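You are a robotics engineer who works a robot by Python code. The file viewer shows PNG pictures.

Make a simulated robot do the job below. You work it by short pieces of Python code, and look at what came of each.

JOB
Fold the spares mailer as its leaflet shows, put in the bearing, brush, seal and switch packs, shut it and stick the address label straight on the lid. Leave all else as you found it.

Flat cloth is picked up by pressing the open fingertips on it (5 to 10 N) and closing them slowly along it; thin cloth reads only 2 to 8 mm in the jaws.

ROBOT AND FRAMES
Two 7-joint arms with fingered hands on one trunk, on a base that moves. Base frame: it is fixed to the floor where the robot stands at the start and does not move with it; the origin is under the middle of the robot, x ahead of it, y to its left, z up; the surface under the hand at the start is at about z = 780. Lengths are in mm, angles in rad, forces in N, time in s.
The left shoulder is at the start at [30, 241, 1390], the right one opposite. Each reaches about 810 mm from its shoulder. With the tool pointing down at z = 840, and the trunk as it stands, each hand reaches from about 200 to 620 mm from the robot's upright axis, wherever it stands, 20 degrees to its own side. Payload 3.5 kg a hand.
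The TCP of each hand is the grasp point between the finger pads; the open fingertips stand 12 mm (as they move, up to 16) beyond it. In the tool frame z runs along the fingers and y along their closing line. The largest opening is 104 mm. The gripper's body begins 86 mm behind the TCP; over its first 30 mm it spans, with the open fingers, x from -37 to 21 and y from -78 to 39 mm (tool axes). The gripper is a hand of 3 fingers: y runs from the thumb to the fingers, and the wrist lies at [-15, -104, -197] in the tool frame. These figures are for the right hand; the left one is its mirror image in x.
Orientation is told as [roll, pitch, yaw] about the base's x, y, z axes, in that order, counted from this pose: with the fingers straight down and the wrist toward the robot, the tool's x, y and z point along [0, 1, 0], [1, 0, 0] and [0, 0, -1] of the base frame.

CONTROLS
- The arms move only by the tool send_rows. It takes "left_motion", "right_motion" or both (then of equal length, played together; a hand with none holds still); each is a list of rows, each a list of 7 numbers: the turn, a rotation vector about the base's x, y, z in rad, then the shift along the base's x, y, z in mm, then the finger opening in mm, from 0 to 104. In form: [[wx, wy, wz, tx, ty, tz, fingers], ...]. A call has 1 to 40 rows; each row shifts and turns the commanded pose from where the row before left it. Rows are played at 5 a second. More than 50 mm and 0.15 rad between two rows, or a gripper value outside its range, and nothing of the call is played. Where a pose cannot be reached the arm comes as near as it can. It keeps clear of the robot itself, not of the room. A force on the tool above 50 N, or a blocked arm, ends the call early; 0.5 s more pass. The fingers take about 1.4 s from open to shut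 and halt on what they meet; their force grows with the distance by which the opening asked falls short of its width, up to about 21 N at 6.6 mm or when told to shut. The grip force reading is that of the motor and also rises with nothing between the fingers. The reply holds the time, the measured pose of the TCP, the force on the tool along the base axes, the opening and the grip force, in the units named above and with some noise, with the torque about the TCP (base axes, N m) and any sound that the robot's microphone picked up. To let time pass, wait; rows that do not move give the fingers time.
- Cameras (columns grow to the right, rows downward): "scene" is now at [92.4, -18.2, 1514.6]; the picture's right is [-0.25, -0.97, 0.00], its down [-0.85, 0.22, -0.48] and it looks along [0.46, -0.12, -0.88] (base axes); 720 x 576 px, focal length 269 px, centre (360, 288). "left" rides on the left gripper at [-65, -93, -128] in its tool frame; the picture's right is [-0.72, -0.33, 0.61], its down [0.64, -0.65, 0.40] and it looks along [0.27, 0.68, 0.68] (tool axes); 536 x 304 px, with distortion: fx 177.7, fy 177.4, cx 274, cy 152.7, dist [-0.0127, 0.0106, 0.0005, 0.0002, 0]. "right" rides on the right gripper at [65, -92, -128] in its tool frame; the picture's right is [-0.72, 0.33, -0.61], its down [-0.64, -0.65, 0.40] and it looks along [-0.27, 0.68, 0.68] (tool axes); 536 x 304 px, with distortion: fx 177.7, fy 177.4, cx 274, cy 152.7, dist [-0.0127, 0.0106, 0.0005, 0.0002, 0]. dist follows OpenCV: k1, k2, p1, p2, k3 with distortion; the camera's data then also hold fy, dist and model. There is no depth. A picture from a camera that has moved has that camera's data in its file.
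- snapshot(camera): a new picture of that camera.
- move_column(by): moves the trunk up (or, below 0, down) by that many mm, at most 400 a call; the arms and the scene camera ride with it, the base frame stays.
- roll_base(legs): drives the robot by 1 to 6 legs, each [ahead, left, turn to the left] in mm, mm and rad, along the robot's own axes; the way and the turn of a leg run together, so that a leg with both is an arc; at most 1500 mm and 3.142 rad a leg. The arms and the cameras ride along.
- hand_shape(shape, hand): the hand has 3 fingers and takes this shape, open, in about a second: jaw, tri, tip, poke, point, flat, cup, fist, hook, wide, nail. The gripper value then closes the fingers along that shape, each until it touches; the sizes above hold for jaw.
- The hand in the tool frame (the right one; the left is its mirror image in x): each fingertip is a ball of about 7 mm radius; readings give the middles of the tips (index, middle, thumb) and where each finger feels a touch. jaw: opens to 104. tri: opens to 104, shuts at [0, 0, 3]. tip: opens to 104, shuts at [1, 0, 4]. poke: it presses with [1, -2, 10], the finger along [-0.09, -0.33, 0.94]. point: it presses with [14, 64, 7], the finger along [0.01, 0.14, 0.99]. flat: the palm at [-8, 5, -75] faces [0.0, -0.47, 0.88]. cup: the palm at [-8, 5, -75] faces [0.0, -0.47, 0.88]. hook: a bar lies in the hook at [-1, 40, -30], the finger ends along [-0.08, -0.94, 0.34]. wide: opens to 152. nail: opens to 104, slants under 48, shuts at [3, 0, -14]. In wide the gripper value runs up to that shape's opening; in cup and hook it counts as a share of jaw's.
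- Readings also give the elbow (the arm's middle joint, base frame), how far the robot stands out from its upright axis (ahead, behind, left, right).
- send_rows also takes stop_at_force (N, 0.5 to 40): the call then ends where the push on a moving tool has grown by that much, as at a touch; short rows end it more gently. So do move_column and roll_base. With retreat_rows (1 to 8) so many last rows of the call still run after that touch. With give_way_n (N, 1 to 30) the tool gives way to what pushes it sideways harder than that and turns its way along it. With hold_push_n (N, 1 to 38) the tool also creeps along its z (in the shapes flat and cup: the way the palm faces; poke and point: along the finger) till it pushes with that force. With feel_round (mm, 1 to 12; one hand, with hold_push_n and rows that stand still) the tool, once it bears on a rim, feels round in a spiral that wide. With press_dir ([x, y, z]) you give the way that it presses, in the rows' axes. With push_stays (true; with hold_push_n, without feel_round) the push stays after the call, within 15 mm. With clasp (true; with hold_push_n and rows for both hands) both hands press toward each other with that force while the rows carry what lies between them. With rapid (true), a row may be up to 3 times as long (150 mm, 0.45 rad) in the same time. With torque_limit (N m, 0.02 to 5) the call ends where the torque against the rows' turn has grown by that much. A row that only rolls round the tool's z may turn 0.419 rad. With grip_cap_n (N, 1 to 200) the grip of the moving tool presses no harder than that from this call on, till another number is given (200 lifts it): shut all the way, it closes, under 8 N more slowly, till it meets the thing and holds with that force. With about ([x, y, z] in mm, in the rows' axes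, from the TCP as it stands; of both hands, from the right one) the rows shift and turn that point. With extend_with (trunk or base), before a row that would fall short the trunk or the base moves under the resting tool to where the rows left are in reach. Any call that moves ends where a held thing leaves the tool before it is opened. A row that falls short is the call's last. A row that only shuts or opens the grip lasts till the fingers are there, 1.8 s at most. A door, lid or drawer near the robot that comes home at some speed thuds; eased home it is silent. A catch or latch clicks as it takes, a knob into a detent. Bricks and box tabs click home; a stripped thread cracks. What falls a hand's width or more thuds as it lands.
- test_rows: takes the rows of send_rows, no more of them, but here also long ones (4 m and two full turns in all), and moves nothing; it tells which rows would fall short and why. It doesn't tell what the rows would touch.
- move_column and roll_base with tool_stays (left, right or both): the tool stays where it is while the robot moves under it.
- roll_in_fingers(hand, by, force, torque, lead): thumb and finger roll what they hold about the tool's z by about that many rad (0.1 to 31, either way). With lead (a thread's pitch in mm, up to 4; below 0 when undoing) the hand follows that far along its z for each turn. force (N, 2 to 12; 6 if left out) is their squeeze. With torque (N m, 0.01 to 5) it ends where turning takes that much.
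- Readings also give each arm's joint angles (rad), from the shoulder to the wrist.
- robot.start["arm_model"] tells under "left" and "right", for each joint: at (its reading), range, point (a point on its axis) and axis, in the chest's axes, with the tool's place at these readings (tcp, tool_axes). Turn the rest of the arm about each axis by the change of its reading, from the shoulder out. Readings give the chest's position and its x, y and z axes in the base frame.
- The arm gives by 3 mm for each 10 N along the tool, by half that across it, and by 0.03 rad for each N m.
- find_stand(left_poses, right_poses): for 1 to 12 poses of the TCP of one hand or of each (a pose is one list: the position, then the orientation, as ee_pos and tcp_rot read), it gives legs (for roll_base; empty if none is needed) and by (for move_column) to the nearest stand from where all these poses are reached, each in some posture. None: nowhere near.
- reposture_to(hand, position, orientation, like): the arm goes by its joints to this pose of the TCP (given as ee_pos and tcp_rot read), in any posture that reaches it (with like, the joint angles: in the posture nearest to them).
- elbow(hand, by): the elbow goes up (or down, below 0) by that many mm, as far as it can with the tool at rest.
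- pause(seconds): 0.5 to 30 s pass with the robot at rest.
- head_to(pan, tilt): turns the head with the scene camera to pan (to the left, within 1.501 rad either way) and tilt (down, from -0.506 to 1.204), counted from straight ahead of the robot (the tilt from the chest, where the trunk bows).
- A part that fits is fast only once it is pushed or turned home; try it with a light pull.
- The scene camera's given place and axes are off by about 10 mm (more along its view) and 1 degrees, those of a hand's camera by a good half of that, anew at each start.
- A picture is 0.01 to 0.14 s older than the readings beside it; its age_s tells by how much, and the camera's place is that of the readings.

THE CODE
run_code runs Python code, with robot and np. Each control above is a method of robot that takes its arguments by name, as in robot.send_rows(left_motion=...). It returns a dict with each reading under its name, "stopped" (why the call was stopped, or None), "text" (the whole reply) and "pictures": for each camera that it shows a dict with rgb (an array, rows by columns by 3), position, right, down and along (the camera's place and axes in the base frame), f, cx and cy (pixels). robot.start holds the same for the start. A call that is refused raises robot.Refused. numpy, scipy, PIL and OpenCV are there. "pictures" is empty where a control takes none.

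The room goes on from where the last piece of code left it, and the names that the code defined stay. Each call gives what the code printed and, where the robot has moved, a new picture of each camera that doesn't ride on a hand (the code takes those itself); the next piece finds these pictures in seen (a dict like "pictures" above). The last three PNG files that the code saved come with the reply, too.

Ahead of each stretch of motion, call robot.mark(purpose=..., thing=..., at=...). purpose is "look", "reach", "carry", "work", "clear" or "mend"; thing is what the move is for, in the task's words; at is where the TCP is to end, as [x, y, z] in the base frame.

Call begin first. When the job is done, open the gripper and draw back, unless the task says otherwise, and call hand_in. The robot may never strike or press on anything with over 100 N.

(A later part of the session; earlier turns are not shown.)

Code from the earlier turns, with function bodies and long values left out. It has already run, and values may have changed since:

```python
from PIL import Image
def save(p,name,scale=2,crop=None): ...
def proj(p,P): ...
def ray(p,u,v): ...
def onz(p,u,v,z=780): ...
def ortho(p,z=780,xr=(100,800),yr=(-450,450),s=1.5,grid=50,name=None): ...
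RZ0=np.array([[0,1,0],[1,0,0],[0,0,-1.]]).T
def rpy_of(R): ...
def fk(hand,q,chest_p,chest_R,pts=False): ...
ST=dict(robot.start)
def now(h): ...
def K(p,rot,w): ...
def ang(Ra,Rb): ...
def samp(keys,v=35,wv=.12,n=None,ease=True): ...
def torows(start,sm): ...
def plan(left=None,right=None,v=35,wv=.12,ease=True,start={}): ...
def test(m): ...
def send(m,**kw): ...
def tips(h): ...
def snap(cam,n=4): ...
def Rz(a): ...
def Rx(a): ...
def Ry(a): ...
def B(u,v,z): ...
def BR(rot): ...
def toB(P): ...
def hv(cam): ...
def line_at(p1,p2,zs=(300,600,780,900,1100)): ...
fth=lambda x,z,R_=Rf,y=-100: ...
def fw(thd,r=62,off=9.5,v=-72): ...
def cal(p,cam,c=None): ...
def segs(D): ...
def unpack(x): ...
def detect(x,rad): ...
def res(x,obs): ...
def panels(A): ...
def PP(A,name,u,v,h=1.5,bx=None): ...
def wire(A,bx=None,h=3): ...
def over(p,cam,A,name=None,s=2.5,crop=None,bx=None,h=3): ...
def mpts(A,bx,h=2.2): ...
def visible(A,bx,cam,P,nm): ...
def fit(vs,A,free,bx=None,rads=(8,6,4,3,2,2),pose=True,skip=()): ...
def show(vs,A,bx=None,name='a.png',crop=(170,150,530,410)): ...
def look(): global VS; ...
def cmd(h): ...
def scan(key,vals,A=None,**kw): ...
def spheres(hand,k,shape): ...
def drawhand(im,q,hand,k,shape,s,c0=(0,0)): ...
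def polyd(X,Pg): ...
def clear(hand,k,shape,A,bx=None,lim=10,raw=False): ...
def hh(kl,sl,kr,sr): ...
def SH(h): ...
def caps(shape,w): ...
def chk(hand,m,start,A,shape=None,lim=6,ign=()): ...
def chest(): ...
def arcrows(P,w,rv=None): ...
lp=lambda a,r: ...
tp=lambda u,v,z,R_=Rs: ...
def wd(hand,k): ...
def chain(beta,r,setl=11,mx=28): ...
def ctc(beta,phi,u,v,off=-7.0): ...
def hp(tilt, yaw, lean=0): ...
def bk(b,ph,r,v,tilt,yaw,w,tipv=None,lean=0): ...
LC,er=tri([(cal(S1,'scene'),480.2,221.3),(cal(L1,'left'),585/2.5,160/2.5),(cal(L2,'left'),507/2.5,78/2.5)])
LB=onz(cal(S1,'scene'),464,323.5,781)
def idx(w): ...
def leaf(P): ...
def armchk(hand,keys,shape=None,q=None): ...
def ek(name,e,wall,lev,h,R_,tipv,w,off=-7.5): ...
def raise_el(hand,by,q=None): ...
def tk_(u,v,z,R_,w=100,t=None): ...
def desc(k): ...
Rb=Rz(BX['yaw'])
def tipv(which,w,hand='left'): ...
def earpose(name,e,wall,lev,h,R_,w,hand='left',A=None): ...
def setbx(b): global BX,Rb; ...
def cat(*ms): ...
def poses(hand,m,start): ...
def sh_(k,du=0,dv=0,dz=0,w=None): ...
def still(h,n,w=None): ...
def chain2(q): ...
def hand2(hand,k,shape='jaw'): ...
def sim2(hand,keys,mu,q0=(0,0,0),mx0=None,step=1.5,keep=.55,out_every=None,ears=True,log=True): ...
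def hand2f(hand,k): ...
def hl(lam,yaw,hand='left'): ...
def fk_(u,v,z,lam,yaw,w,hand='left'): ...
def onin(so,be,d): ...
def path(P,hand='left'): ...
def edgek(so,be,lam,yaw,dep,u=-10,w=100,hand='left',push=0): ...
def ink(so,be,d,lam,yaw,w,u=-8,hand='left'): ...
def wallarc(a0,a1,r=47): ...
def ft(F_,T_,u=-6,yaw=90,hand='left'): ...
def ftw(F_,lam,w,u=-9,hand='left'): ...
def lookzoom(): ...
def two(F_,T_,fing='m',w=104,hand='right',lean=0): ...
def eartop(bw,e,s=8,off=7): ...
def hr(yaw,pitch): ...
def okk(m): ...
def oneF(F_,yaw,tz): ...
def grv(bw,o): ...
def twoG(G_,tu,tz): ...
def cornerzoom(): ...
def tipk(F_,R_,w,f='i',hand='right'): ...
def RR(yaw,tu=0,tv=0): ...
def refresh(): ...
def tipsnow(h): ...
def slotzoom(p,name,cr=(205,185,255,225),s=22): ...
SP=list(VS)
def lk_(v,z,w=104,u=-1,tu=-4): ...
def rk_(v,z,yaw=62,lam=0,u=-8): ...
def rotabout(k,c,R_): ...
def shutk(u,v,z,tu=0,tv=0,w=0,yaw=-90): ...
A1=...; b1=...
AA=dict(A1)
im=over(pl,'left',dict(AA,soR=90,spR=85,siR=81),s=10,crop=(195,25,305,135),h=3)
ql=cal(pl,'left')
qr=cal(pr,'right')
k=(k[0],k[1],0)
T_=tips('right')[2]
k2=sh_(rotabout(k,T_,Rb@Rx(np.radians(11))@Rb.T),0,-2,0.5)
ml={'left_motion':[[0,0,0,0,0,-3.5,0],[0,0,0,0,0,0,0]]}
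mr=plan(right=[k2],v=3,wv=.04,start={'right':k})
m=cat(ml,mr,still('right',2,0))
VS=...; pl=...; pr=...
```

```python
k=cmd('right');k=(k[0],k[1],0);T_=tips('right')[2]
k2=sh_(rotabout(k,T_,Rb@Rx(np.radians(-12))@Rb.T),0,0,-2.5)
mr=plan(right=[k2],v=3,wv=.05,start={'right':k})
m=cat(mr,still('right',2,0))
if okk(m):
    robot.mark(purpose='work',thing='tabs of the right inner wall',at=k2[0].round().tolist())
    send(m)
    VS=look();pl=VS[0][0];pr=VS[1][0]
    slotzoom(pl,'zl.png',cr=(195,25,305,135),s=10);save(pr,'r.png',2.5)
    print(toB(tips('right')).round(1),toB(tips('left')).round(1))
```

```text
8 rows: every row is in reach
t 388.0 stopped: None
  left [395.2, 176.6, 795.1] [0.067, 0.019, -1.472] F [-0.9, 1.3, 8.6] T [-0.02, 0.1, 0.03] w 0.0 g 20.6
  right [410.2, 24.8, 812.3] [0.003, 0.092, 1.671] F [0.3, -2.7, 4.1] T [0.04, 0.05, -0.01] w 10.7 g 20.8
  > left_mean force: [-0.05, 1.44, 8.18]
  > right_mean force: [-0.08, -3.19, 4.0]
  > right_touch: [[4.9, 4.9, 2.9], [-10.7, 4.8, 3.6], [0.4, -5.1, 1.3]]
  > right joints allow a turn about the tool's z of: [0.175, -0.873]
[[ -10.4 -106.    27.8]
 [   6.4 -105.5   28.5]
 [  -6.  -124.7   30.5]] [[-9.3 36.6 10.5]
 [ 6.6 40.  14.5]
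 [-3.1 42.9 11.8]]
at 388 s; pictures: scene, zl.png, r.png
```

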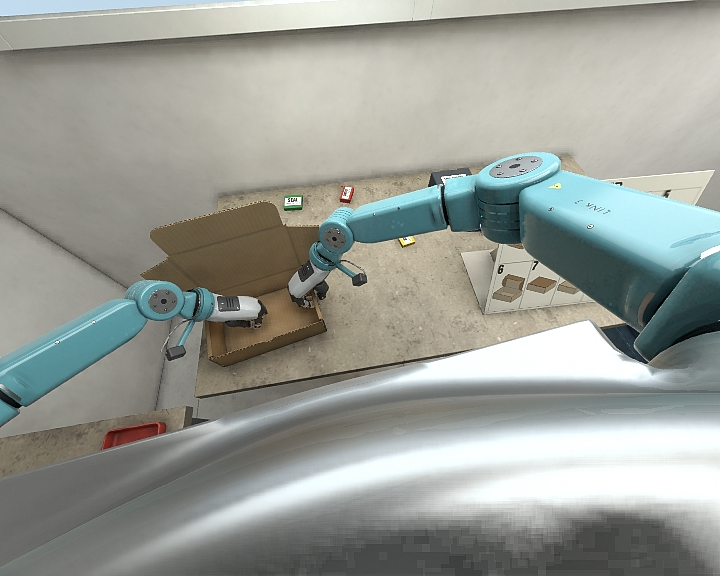

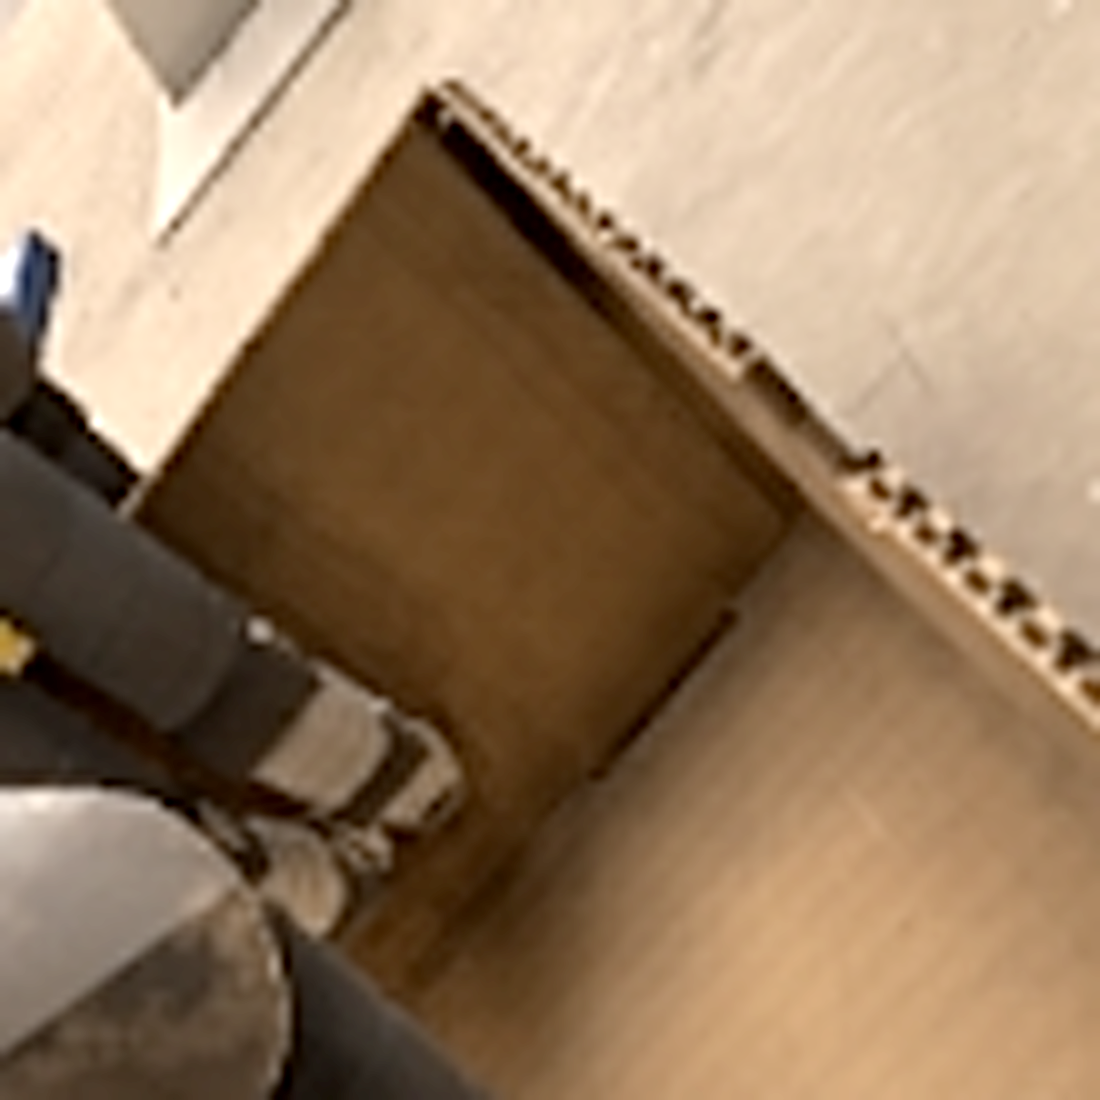

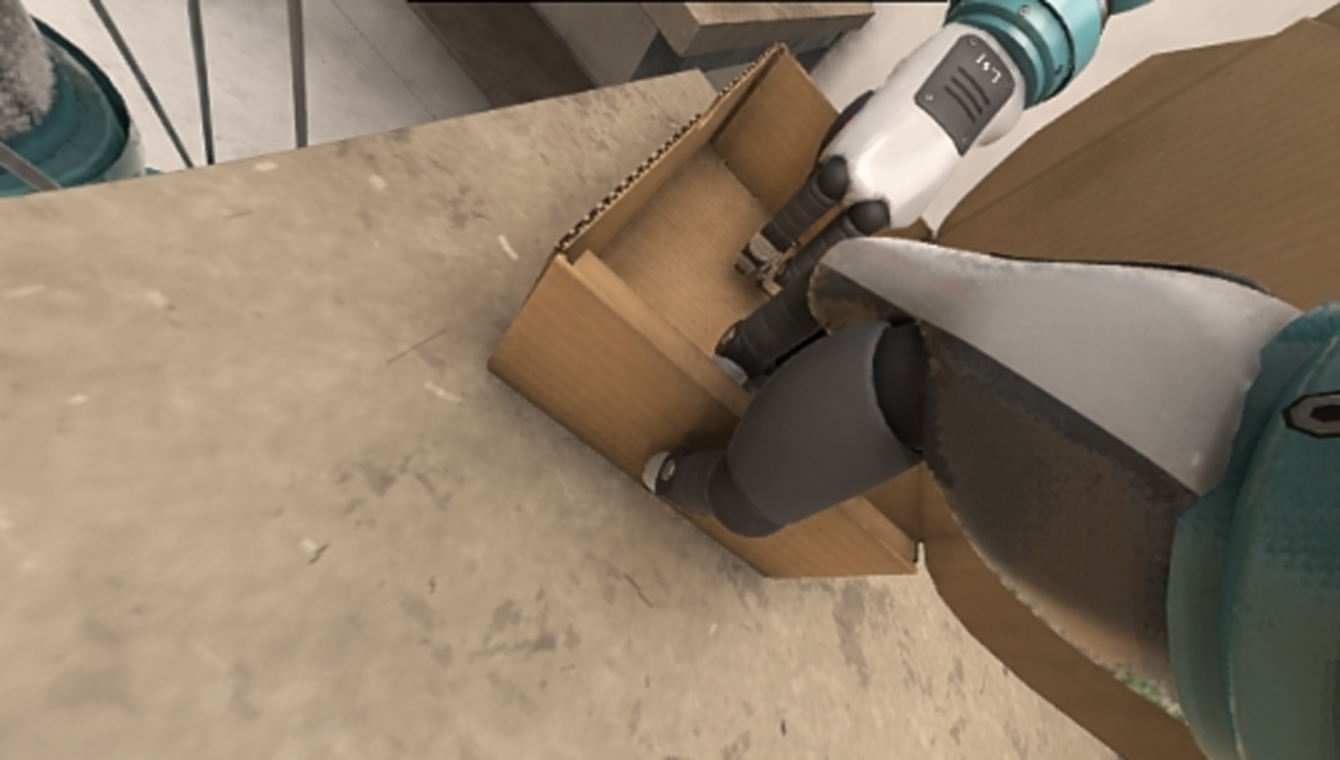

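```python
A1,b1=fit(VS,dict(AA,soR=91,spR=70,siR=108),['fw','bw','soR'],rads=(4,3,2));setbx(b1);AA=dict(A1)
ql=cal(pl,'left')
for z in(3,4.5):print([toB(onz(ql,*p_,781+z)).round(1) for p_ in[(268.3,86.2),(254.7,102.5)]])
print(toB(tips('right')).round(1),np.array(ST['left_fingertips']))
sL=cmd('left');sL=(sL[0],sL[1],0)
kl=[sh_(now('left'),0,0,15),shutk(-25,-5,75,-7),shutk(-48,-70,104,-9),shutk(-52,-108,103,-9),shutk(-52,-109,92,-9)]
m=plan(left=kl,v=28,start={'left':sL});okk(m);chk('left',m,sL,AA,'jaw',lim=8)
print([hh(k,'jaw',now('right'),'jaw') for k in poses('left',m,sL)],hh(shutk(-52,-109,86,-9),'jaw',now('right'),'jaw'))
```

```text
fit [404.11 141.33 781.  ] 0.109 {'fw': 86.1, 'bw': 88.4, 'soR': 89.6} [242, 264, 322] 0.62
[array([ -57. , -114.8,    3. ]), array([ -25.3, -114.2,    3. ])]
[array([ -57.2, -112.1,    4.5]), array([ -25.9, -111.6,    4.5])]
[[ -11.8 -108.1   27.8]
 [   5.  -107.7   28.5]
 [  -7.4 -126.9   30.5]] [[-5.2  1.7  3.2]
 [10.9 -1.8  0.4]
 [ 1.  -4.6  2.5]]
9 rows: every row is in reach
  row 8 left {'feR': (6.0, [-6, 7, 4]), 'soR': (4.2, [-6, 7, 4]), 'spR': (1.0, [-6, 7, 4]), 'siR': (1.0, [-6, 7, 4])}
[47.7, 40.5, 23.2, 3.2, -1.6, -1.8, 4.4, 4.9, 5.7] 5.9
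at 388 s; pictures: scene
```

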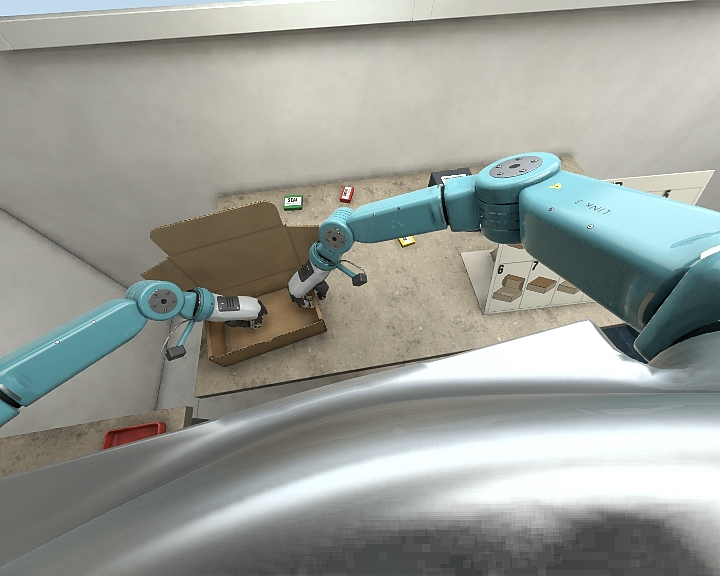

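```python
kl=[sh_(now('left'),0,0,15),shutk(-28,18,70,-7),shutk(-57,-25,100,-10),shutk(-59,-90,105,-10),shutk(-54,-109,100,-10),shutk(-53,-109.5,91,-10)]
m=plan(left=kl,v=28,start={'left':sL});chk('left',m,sL,AA,'jaw',lim=6)
h_=[hh(k,'jaw',now('right'),'jaw') for k in poses('left',m,sL)];print(h_)
if okk(m) and min(h_)>4:
    robot.mark(purpose='reach',thing='top of the right wall',at=kl[-1][0].round().tolist())
    send(m)
    robot.mark(purpose='work',thing='tabs of the right inner wall',at=sh_(kl[-1],0,0,-4)[0].round().tolist())
    r=send(still('left',8,0),hold_push_n=30)
    print([l for l in r['text'].split('\n') if 'sound' in l.lower() or 'click' in l.lower()])
    VS=look();pl=VS[0][0];pr=VS[1][0];save(pl,'l.png',2.5);save(pr,'r.png',2.5)
    print(toB(tips('right')).round(1),toB(tips('left')).round(1))
```

```text
row 9 left {'feR': (4.9, [-6, 7, 4]), 'soR': (3.0, [-6, 7, 4]), 'spR': (-0.0, [-6, 7, 4]), 'siR': (-0.0, [-6, 7, 4])}
[47.8, 43.9, 34.8, 24.2, 22.2, 17.3, 11.9, 13.3, 7.4, 6.7]
10 rows: every row is in reach
t 390.4 stopped: None
  left [363.5, 26.1, 870.4] [0.175, -0.001, -1.458] F [-0.1, 0.1, 0.3] T [-0.05, -0.04, -0.02] w 0.0 g 21.1
  right [410.6, 25.1, 812.6] [0.005, 0.092, 1.671] F [-0.1, -1.4, 3.7] T [0.05, 0.05, 0.0] w 10.6 g 21.2
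  > right_touch: [[5.9, 4.7, 2.8], [-9.7, 5.4, 1.9], [-0.3, -5.3, 1.0]]
  > left joints allow a turn about the tool's z of: [1.571, -1.92]
t 392.2 stopped: None
  left [364.4, 21.0, 867.0] [0.173, -0.017, -1.463] F [-7.0, -0.4, 27.6] T [0.06, 0.26, -0.01] w 0.0 g 21.1
  right [410.8, 24.5, 812.4] [0.002, 0.093, 1.668] F [2.7, -0.3, 2.2] T [-0.02, 0.02, 0.01] w 9.8 g 21.3
  > left_mean force: [-4.81, 0.43, 21.91]
  > left_touch: [[-5.6, -2.6, 5.9], -, -]
  > right_mean force: [2.29, -0.76, 2.33]
  > right_touch: [[5.8, 5.5, 4.0], [-10.2, 5.1, 3.1], [0.2, -3.9, 0.8]]
  > left joints allow a turn about the tool's z of: [1.396, -1.745]
  > heard: click, click
['heard: click, click']
[[ -11.9 -106.2   27.1]
 [   4.6 -107.3   27.9]
 [  -6.1 -125.9   30.9]] [[ -57.2 -112.5   82.4]
 [ -41.8 -114.5   85.8]
 [ -49.4 -109.    83.7]]
at 392 s; pictures: scene, l.png, r.png
```

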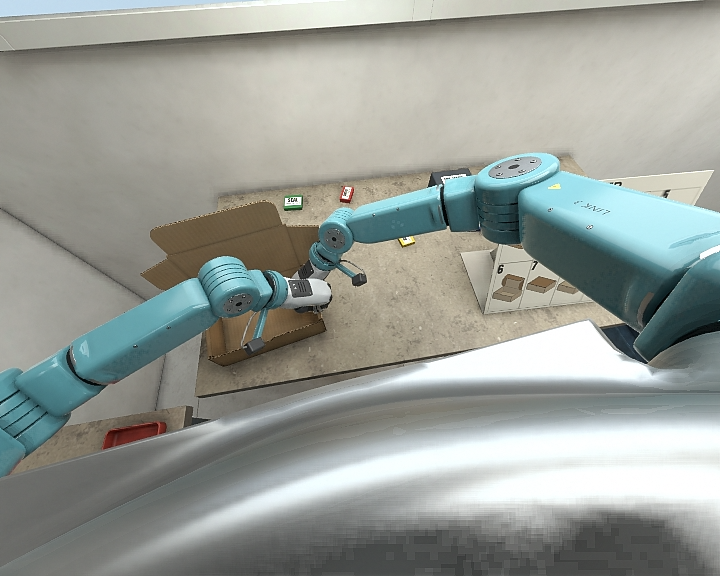

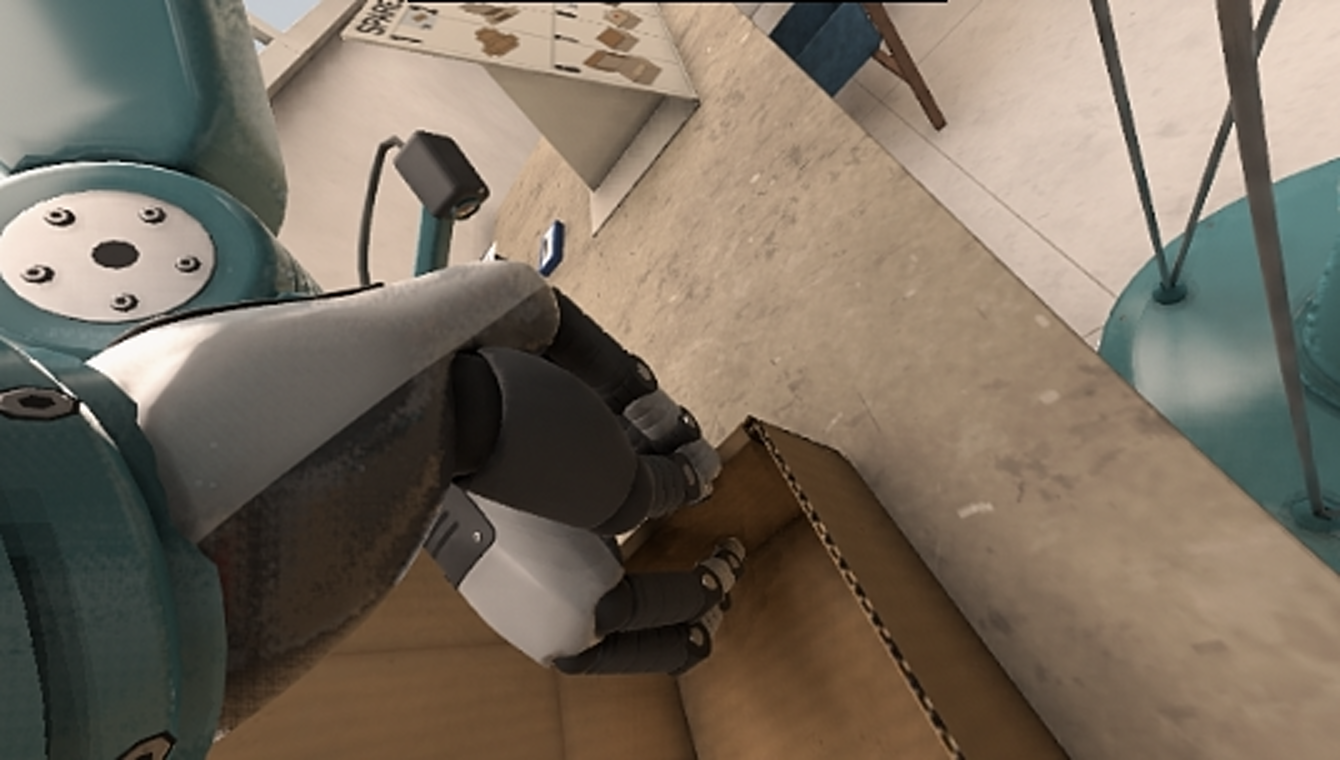

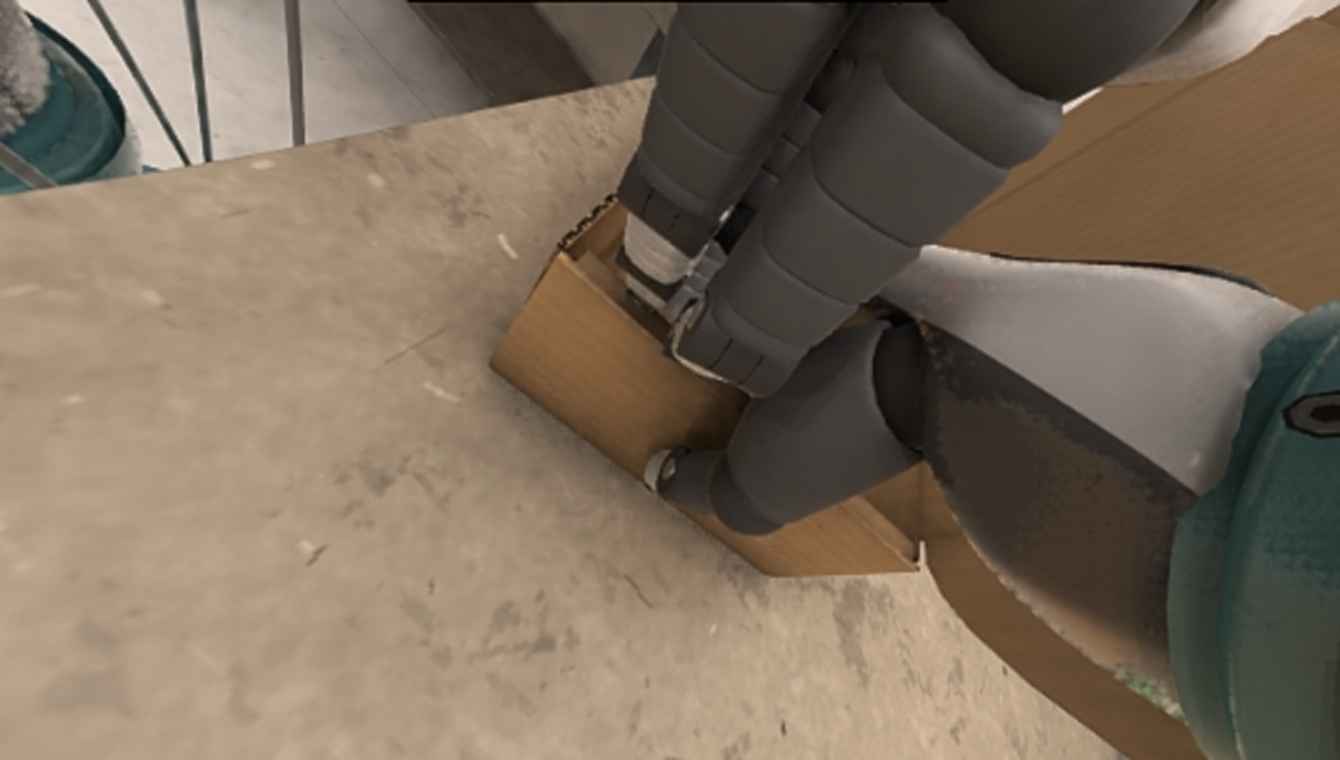

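```python
ps=SP[2][0];qs=cal(ps,'scene')
ortho(qs,z=796,xr=(480,880),yr=(-620,120),s=1.9,grid=50,name='o.png')
save(ps,'z1.png',8,crop=(380,150,510,260))
save(SP[1][0],'z2.png',2.5)
```

```text
at 392 s; pictures: o.png, z1.png, z2.png
```

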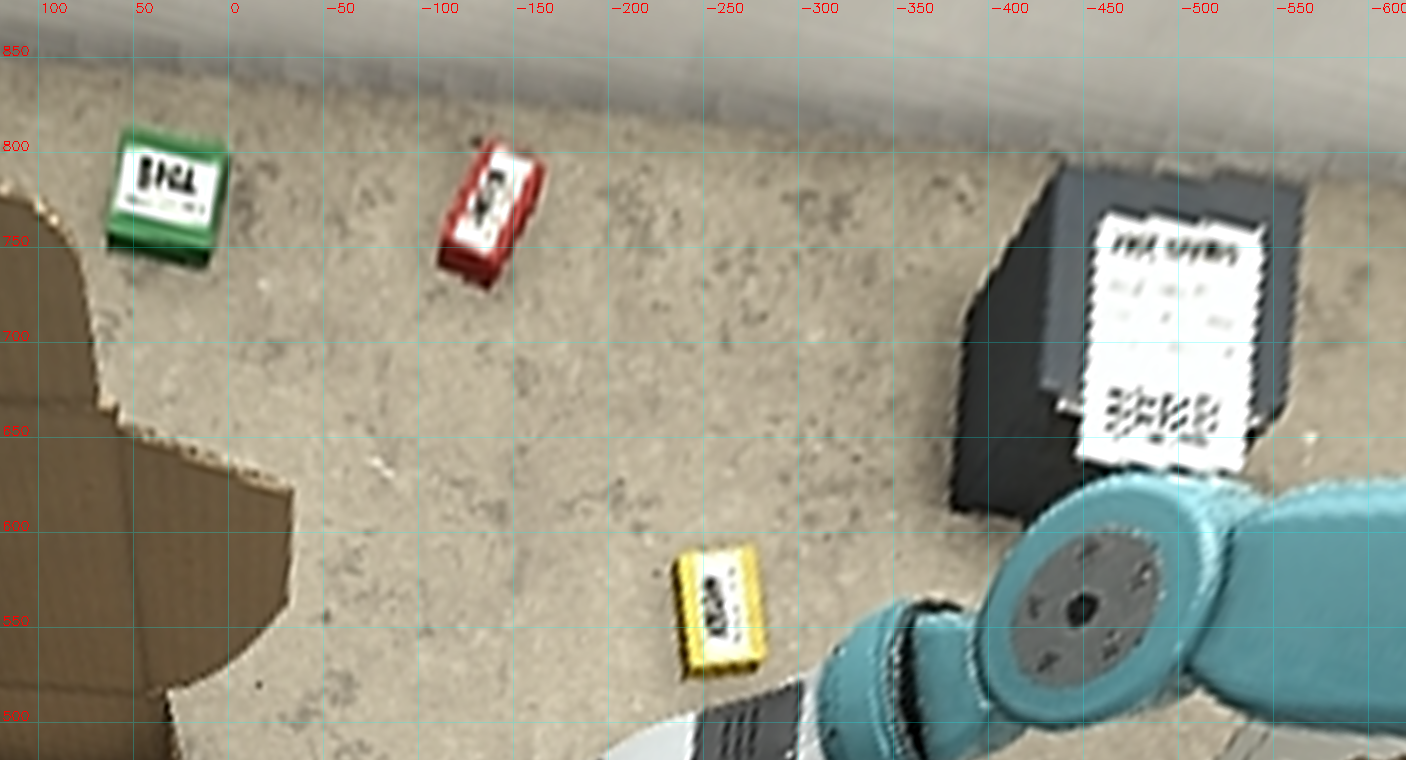

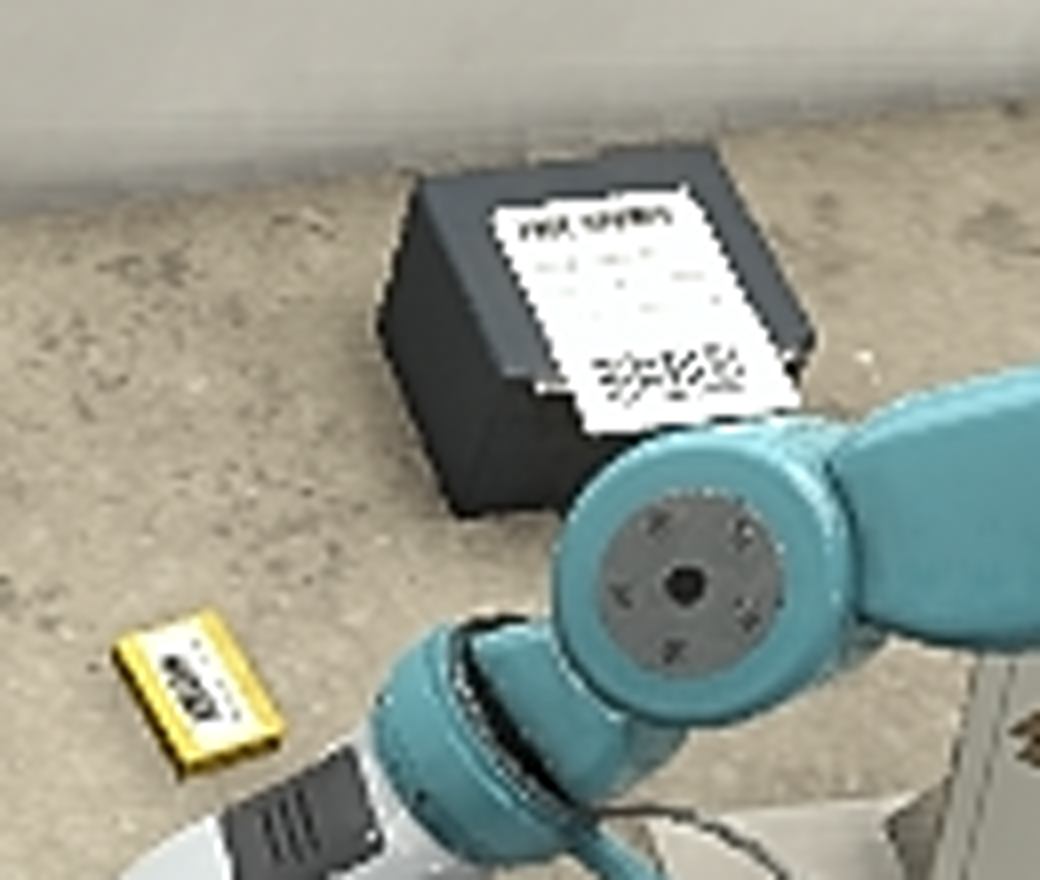

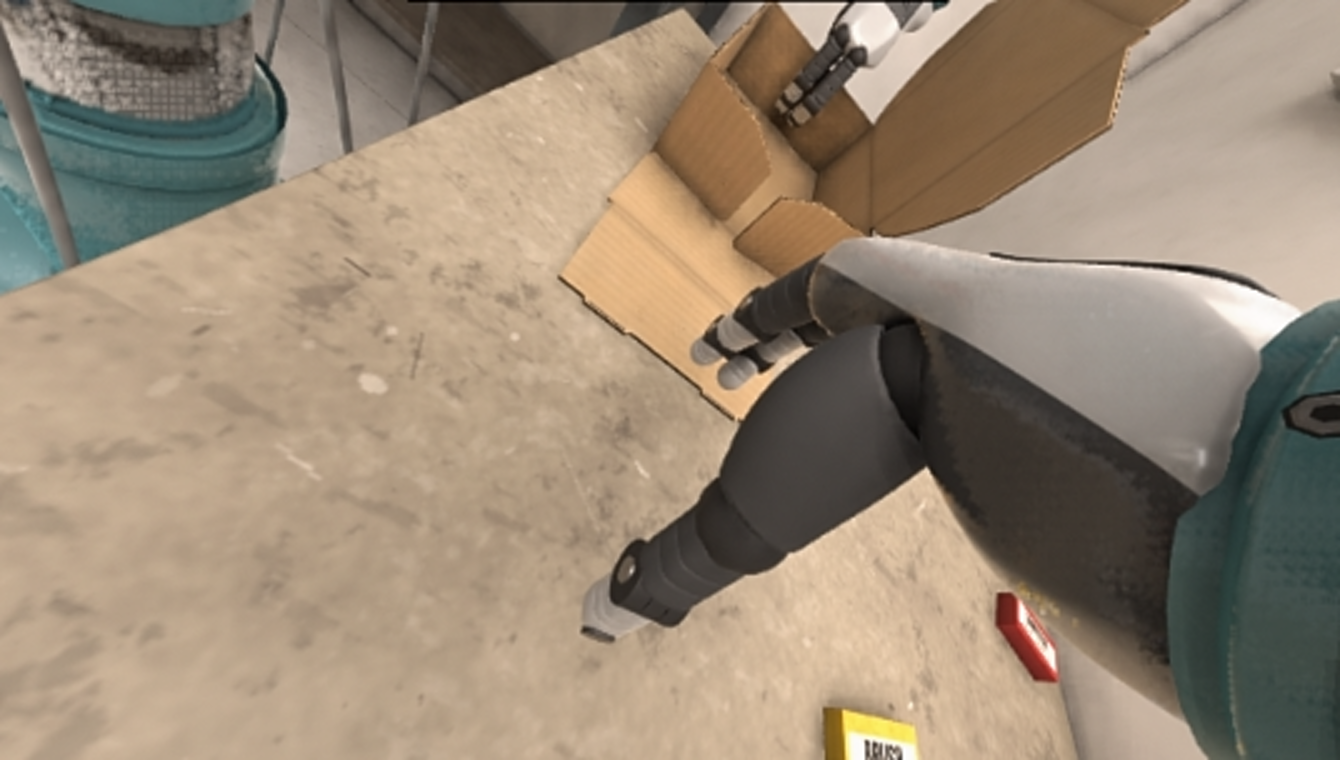

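```python
p0=robot.start['pictures']['scene'];q0=cal(p0,'scene')
save(p0,'z0.png',8,crop=(370,140,530,260))
b=onz(qs,436.9,214.4,781);print('printer FL bottom',b.round(1))
d=ray(qs,442.9,197.3);t=np.hypot(*(b-qs['position'])[:2])/np.hypot(*d[:2]);top=qs['position']+t*d;print('top',top.round(1))
H=top[2]
for n,(u,v) in dict(tFL=(503,378),tBL=(420,180),tBR=(715,148),tFR=(815,345),lBL=(495,208),lBR=(686,190),lFL=(585,433),lFR=(800,405)).items(): print(n,onz(qs,u/8+380,v/8+150,H).round(1))
print('BL bottom',onz(qs,378/8+380,325/8+150,781).round(1))
def pz(p,R_): return list(map(float,p))+list(map(float,rpy_of(R_)))
def RW(yaw,fwd=0,side=0): return Ry(np.radians(-fwd))@Rx(np.radians(side))@Rz(np.radians(yaw))@RZ0
for nm,h,ps_ in[('switch R','right',[pz((775,-138,792),RW(65,30))]),('seal R','right',[pz((780,32,792),RW(80,30))]),('seal L','left',[pz((780,32,792),RW(-100,30))]),('bearing R','right',[pz((560,-480,792),RW(-80,0))]),('bearing L','left',[pz((560,-480,792),RW(-80,0))]),('brush R','right',[pz((560,-260,792),RW(90,20))])]:
    try: print(nm,robot.find_stand(**{h+'_poses':ps_}))
    except Exception as e: print(nm,e)
```

```text
printer FL bottom [ 625.7 -389.7  781. ]
top [ 625.6 -389.9  849.5]
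tFL [ 625.8 -389.9  849.5]
tBL [ 732.1 -401.2  849.5]
tBR [ 719.9 -518.2  849.5]
tFR [ 612.2 -505.7  849.5]
lBL [ 710.  -422.6  849.5]
lBR [ 700.7 -496.9  849.5]
lFL [ 593.2 -407.1  849.5]
lFR [ 586.2 -486.6  849.5]
BL bottom [ 731.1 -399.5  781. ]
switch R {'stopped': None, 'text': 'legs: [[75.0, 0.0, 0.0], [0.0, 0.0, 0.262]]\nby: -200.0', 'legs': [[75.0, 0.0, 0.0], [0.0, 0.0, 0.262]], 'by': -200.0, 'pictures': {}}
seal R {'stopped': None, 'text': 'legs: [[75.0, 75.0, 0.0], [0.0, 0.0, 0.262]]\nby: -200.0', 'legs': [[75.0, 75.0, 0.0], [0.0, 0.0, 0.262]], 'by': -200.0, 'pictures': {}}
seal L {'stopped': None, 'text': 'legs: [[150.0, -75.0, 0.0], [0.0, 0.0, -0.262]]\nby: -100.0', 'legs': [[150.0, -75.0, 0.0], [0.0, 0.0, -0.262]], 'by': -100.0, 'pictures': {}}
bearing R {'stopped': None, 'text': 'legs: []\nby: -200.0', 'legs': [], 'by': -200.0, 'pictures': {}}
bearing L {'stopped': None, 'text': 'legs: [[75.0, -150.0, 0.0], [0.0, 0.0, -0.524]]\nby: -200.0', 'legs': [[75.0, -150.0, 0.0], [0.0, 0.0, -0.524]], 'by': -200.0, 'pictures': {}}
brush R {'stopped': None, 'text': 'legs: []\nby: -200.0', 'legs': [], 'by': -200.0, 'pictures': {}}
at 392 s; pictures: scene, z0.png
```

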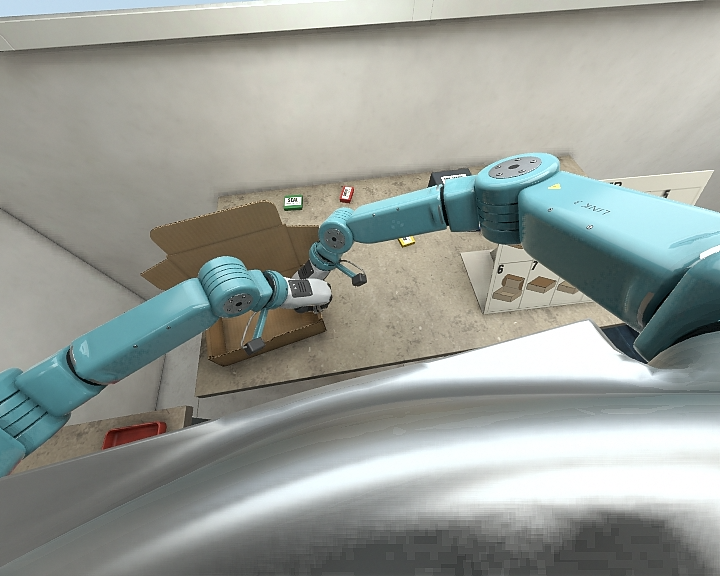

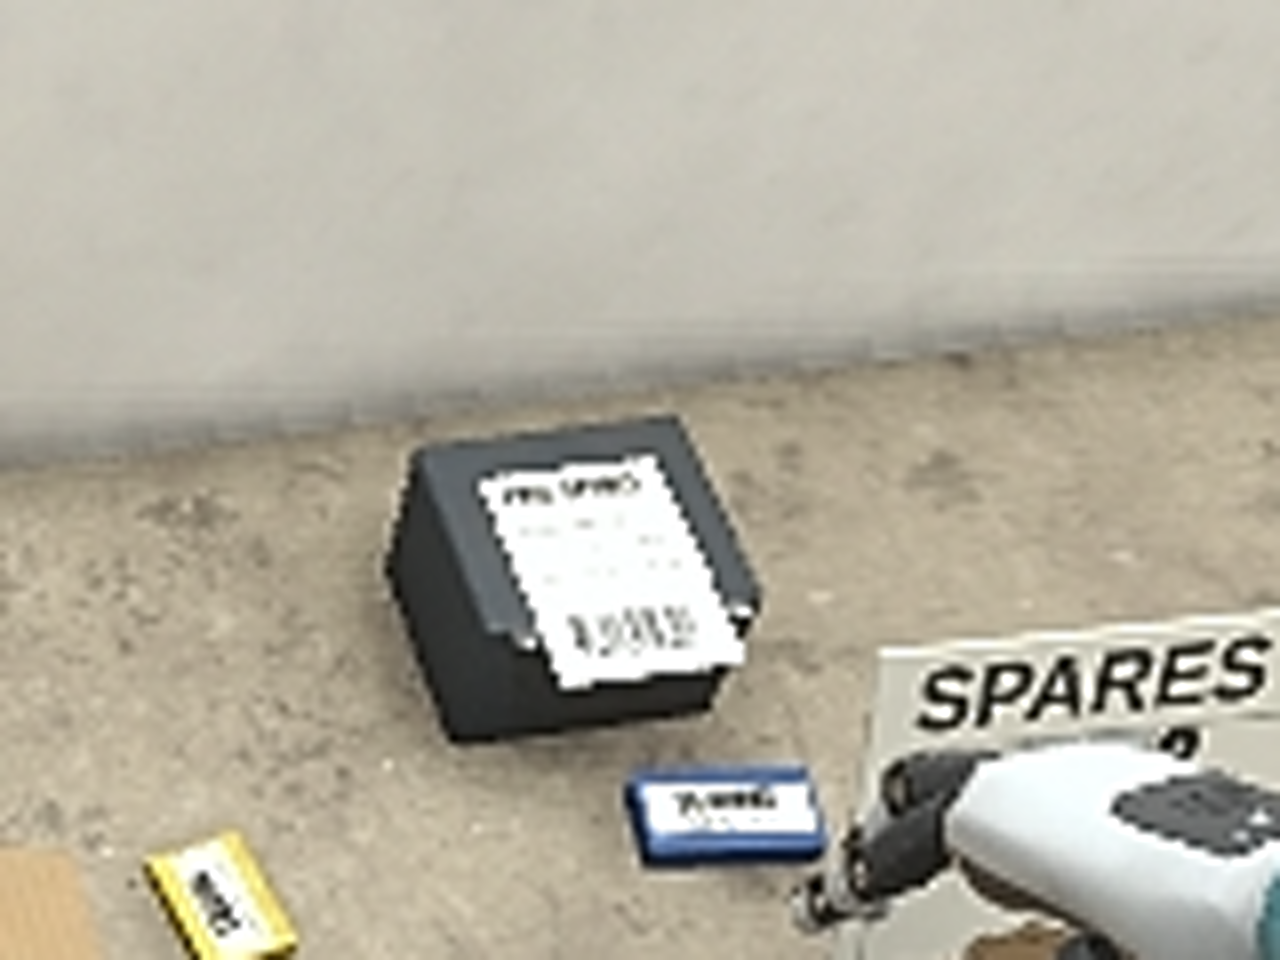

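```python
for z in(796,801):
    C=np.array([onz(q0,u/8+370,v/8+140,z) for u,v in[(636,770),(808,767),(826,843),(650,848)]]);print(z,C.round(0)[:,:2].tolist(),C.mean(0).round(1))
print(onz(q0,645/8+370,868/8+140,781).round(0),onz(q0,818/8+370,860/8+140,781).round(0))
qq=cal(SP[1][0],'right')
def axd(q,u,v):
    d=ray(q,u,v);o=q['position'];t=-((o[:2]-[0,-2])@d[:2])/(d[:2]@d[:2]);P=o+t*d;return P.round(0),round(float(np.hypot(P[0],P[1]+2)))
for uv in[(287,105),(252,50),(250,10),(278,165)]: print(axd(qq,uv[0]/2.5,uv[1]/2.5))
print(robot.start['text'][:2500])
```

```text
796 [[580.0, -452.0], [563.0, -523.0], [524.0, -513.0], [540.0, -441.0]] [ 551.6 -482.2  796. ]
801 [[576.0, -449.0], [559.0, -520.0], [521.0, -509.0], [537.0, -438.0]] [ 548.4 -478.9  801. ]
[ 541. -443.  781.] [ 526. -516.  781.]
(array([ 69.,  50., 585.]), 87)
(array([ 53.,  41., 623.]), 69)
(array([ 54.,  42., 654.]), 70)
(array([ 63.,  47., 512.]), 80)
time: 0.0
left_ee_pos: [346.9, -8.5, 1021.5]
left_tcp_rot: [-0.001, 0.001, -0.001]
left_wrist_force: [0.4, -0.6, 0.0]
left_torque: [-0.03, -0.02, 0.0]
left_width: 103.5
left_grip_force: 0.1
left_shape: jaw
left_fingertips: [[-6.3, 58.2, 2.1], [10.4, 58.2, 4.1], [1.0, -59.2, 1.6]]
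left_joint angles: [0.154, -0.051, -0.867, 2.016, -0.421, -1.684, 0.735]
left_elbow: [85.0, 203.7, 1095.2]
right_ee_pos: [308.3, -350.8, 1021.3]
right_tcp_rot: [-0.001, 0.0, 0.002]
right_wrist_force: [0.1, -0.2, -0.2]
right_torque: [-0.01, 0.01, -0.04]
right_width: 103.6
right_grip_force: 0.0
right_shape: jaw
right_fingertips: [[5.4, 58.6, 2.7], [-11.7, 59.4, 4.0], [0.1, -58.3, 2.0]]
right_joint angles: [-0.548, 0.817, 0.202, 2.354, 0.508, -1.103, 0.485]
right_elbow: [-55.6, -464.1, 1204.7]
trunk travel left (down, up): [-484.0, 270.0]
robot x, y, heading: [0.1, -4.5, 0.001]
stands out: [423.0, 240.0, 303.0, 541.0]
chest position: [8.8, -0.2, 1389.9]
chest axes: [[0.9996, 0.0, -0.0272], [0.0, 1.0, 0.0], [0.0272, 0.0, 0.9996]]
head pan, tilt: [-0.255, 1.073]
at 392 s; pictures: none, as the robot has not moved
```

```python
print(LB,LC)
# prop and foot from the present left picture and a stored scene picture
ql=cal(pl,'left')
for n,uv in dict(footback=(594,236),propbottom=(595,192),frontbottom=(698,99)).items(): print(n,onz(ql,uv[0]/2.5,uv[1]/2.5,783).round(0))
d=ray(ql,484/2.5,64/2.5);e=np.cross(LC-LB,[-.075,-.997,0]);t=((LB-ql['position'])@e)/(d@e);print('prop top',(ql['position']+t*d).round(0))
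def chestat(x,y,a,dz=0):
    c,R_=chest();b=ST['robot x, y, heading'];c=Rz(-b[2])@(c-[b[0],b[1],0]);R_=Rz(-b[2])@R_
    return Rz(np.radians(a))@c+[x,y,dz],Rz(np.radians(a))@R_
def wdat(hand,k,ch):
    P=fk(hand,ST[hand+'_joint angles'],*ch,True)[2];s=1 if hand=='right' else -1
    return round(float(np.linalg.norm(k[0]+k[1]@np.array([-15*s,-104,-197])-P[1])))
def RT(yaw,about_y=0,about_x=0): return Rz(np.radians(yaw))@RZ0@Ry(np.radians(about_y))@Rx(np.radians(about_x))
cand={'bear':K((551,-481,792),RT(-103.5,12),100),'bear2':K((551,-481,792),RT(-103.5,-12),100),'brush':K((560,-260,792),RT(7,0),90),'seal':K((778,32,792),RT(-10,40),80),'seal2':K((778,32,792),RT(-10,-40),80),'seal3':K((778,32,792),RT(80,35),80),'seal4':K((778,32,792),RT(80,-35),80),'sw':K((772,-138,792),RT(-27,-20),80),'sw2':K((772,-138,792),RT(63,35),80),'sw3':K((772,-138,792),RT(63,-35),80)}
for b_ in[(85,0,25),(100,0,25),(100,0,30)]:
    ch=chestat(*b_);print(b_,{n:wdat('right',k,ch) for n,k in cand.items()})
for n,k in cand.items(): print(n,(k[0]+k[1]@np.array([-15,-104,-197])).round(0),(k[0]+k[1]@np.array([68,-104,-138])).round(0))
```

```text
[ 281.58 -370.57  781.  ] [ 429.   -385.36 1045.18]
footback [ 472. -403.  783.]
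propbottom [ 451. -487.  783.]
frontbottom [ 281. -388.  783.]
prop top [ 379. -386.  957.]
(85, 0, 25) {'bear': 454, 'bear2': 513, 'brush': 384, 'seal': 560, 'seal2': 676, 'seal3': 746, 'seal4': 558, 'sw': 583, 'sw2': 703, 'sw3': 519}
(100, 0, 25) {'bear': 444, 'bear2': 502, 'brush': 375, 'seal': 549, 'seal2': 666, 'seal3': 732, 'seal4': 546, 'sw': 571, 'sw2': 690, 'sw3': 507}
(100, 0, 30) {'bear': 439, 'bear2': 495, 'brush': 369, 'seal': 534, 'seal2': 648, 'seal3': 716, 'seal4': 530, 'sw': 555, 'sw2': 678, 'sw3': 494}
bear [ 521. -367.  982.] [ 612. -389.  941.]
bear2 [ 601. -386.  988.] [ 668. -402.  913.]
brush [ 459. -288.  989.] [ 448. -205.  930.]
seal [652. -86. 933.] [669.  14. 941.]
seal2 [696. 163. 953.] [700. 189. 854.]
seal3 [883. -92. 945.] [783. -74. 944.]
seal4 [661. -53. 962.] [627. -47. 866.]
sw [704. -43. 982.] [730.   8. 898.]
sw2 [ 836. -288.  945.] [ 746. -241.  944.]
sw3 [ 635. -185.  962.] [ 605. -169.  866.]
at 392 s; pictures: none, as the robot has not moved
```

```python
AA=dict(AA,soR=90,spR=90,siR=90,feR=90,beR=90,fw=87.5)
kR=now('right');kR=(kR[0],kR[1],0);sL=cmd('left');sL=(sL[0],sL[1],0)
m0={'right_motion':[[0,0,0,0,0,0,42]]}
k1=(kR[0],kR[1],42)
kr=[sh_(k1,2,0,62),sh_(k1,8,-25,85),K((445,-110,905),RT(50,0),70),K((480,-215,920),RT(0,0),100)]
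kl=[sh_(now('left'),-4,0,12,w=0),shutk(-75,-60,125,-10),K((310,200,935),RT(-75,0),60),K((300,240,945),RT(-70,0),100)]
m=plan(left=kl,right=kr,v=36,wv=.135,start={'left':sL,'right':k1})
chk('right',m,k1,AA,'jaw',lim=6);chk('left',m,sL,AA,'jaw',lim=6)
h_=[hh(a,'jaw',b,'jaw') for a,b in zip(poses('left',m,sL),poses('right',m,k1))];print(h_)
print(armchk('right',kr),[wd('left',k) for k in kl])
okk(cat(m0,m))
```

```text
row 0 left {'feR': (-1.4, [-6, 7, 4]), 'soR': (-5.5, [-6, 7, 4]), 'spR': (-5.5, [-6, 7, 4]), 'siR': (-1.3, [-6, 7, 4])}
[9.6, 18.7, 26.5, 37.9, 59.4, 83.2, 112.1, 144.6, 179.1, 214.1, 248.3, 274.5, 285.2, 294.0, 301.9, 309.7, 312.8]
[(475.7, 154), (465.1, 152), (390.1, 121), (369.2, 118)] [370.0, 321.9, 299.7, 290.0]
18 rows: every row is in reach
at 392 s; pictures: scene
```

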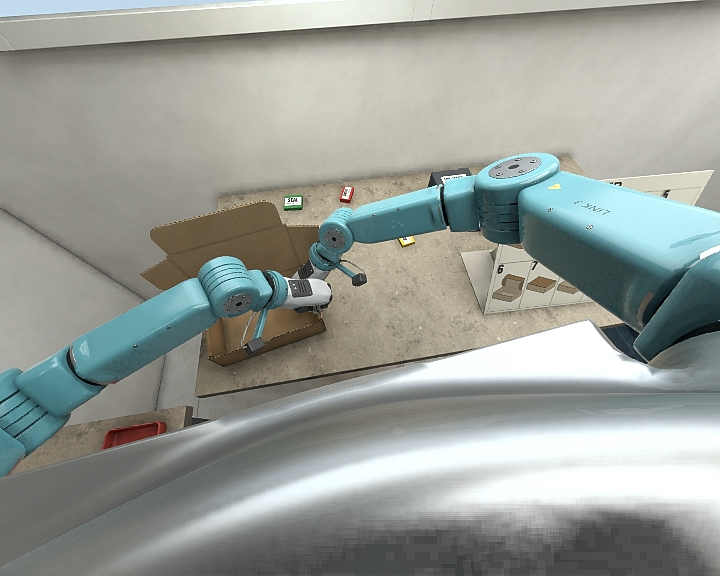

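```python
kr=[sh_(k1,2,0,62),sh_(k1,8,-25,85),K((455,-110,905),RT(45,0),70),K((545,-235,905),RT(-25,6),100)]
m=plan(left=kl,right=kr,v=36,wv=.14,start={'left':sL,'right':k1})
chk('right',m,k1,AA,'jaw',lim=6)
if okk(cat(m0,m)):
    robot.mark(purpose='clear',thing='right wall of the mailer',at=kr[-1][0].round().tolist())
    send(cat(m0,m))
    VS=look();A1,b1=fit(VS,AA,['fw','bw','lid','tk','dfL','dfR'],rads=(6,4,3,2));show(VS,A1,b1);print(ST['right_elbow'],ST['left_elbow'],ST['right_joint angles'])
```

```text
20 rows: every row is in reach
t 397.9 stopped: None
  left [299.7, 240.2, 944.4] [0.004, 0.015, -1.222] F [0.5, 0.3, -0.4] T [0.0, -0.03, 0.0] w 93.2 g 0.0
  right [546.6, -235.7, 905.2] [0.108, 0.0, -0.438] F [0.7, 0.0, -0.8] T [-0.02, -0.02, 0.02] w 95.5 g 0.1
  > left joints allow a turn about the tool's z of: [3.84, -0.524]
  > right joints allow a turn about the tool's z of: [1.92, -0.873]
fit [404.12 144.3  781.  ] 0.0981 {'fw': 86.9, 'bw': 88.6, 'lid': 1.3, 'tk': 1.8, 'dfL': -1.5, 'dfR': 0.4} [285, 0, 490] 0.5
[257.2, -428.5, 1164.7] [94.6, 537.4, 1227.5] [1.134, 0.759, -1.464, 1.684, 0.51, -1.211, 1.614]
at 406 s; pictures: scene, left.png, right.png, scene.png
```

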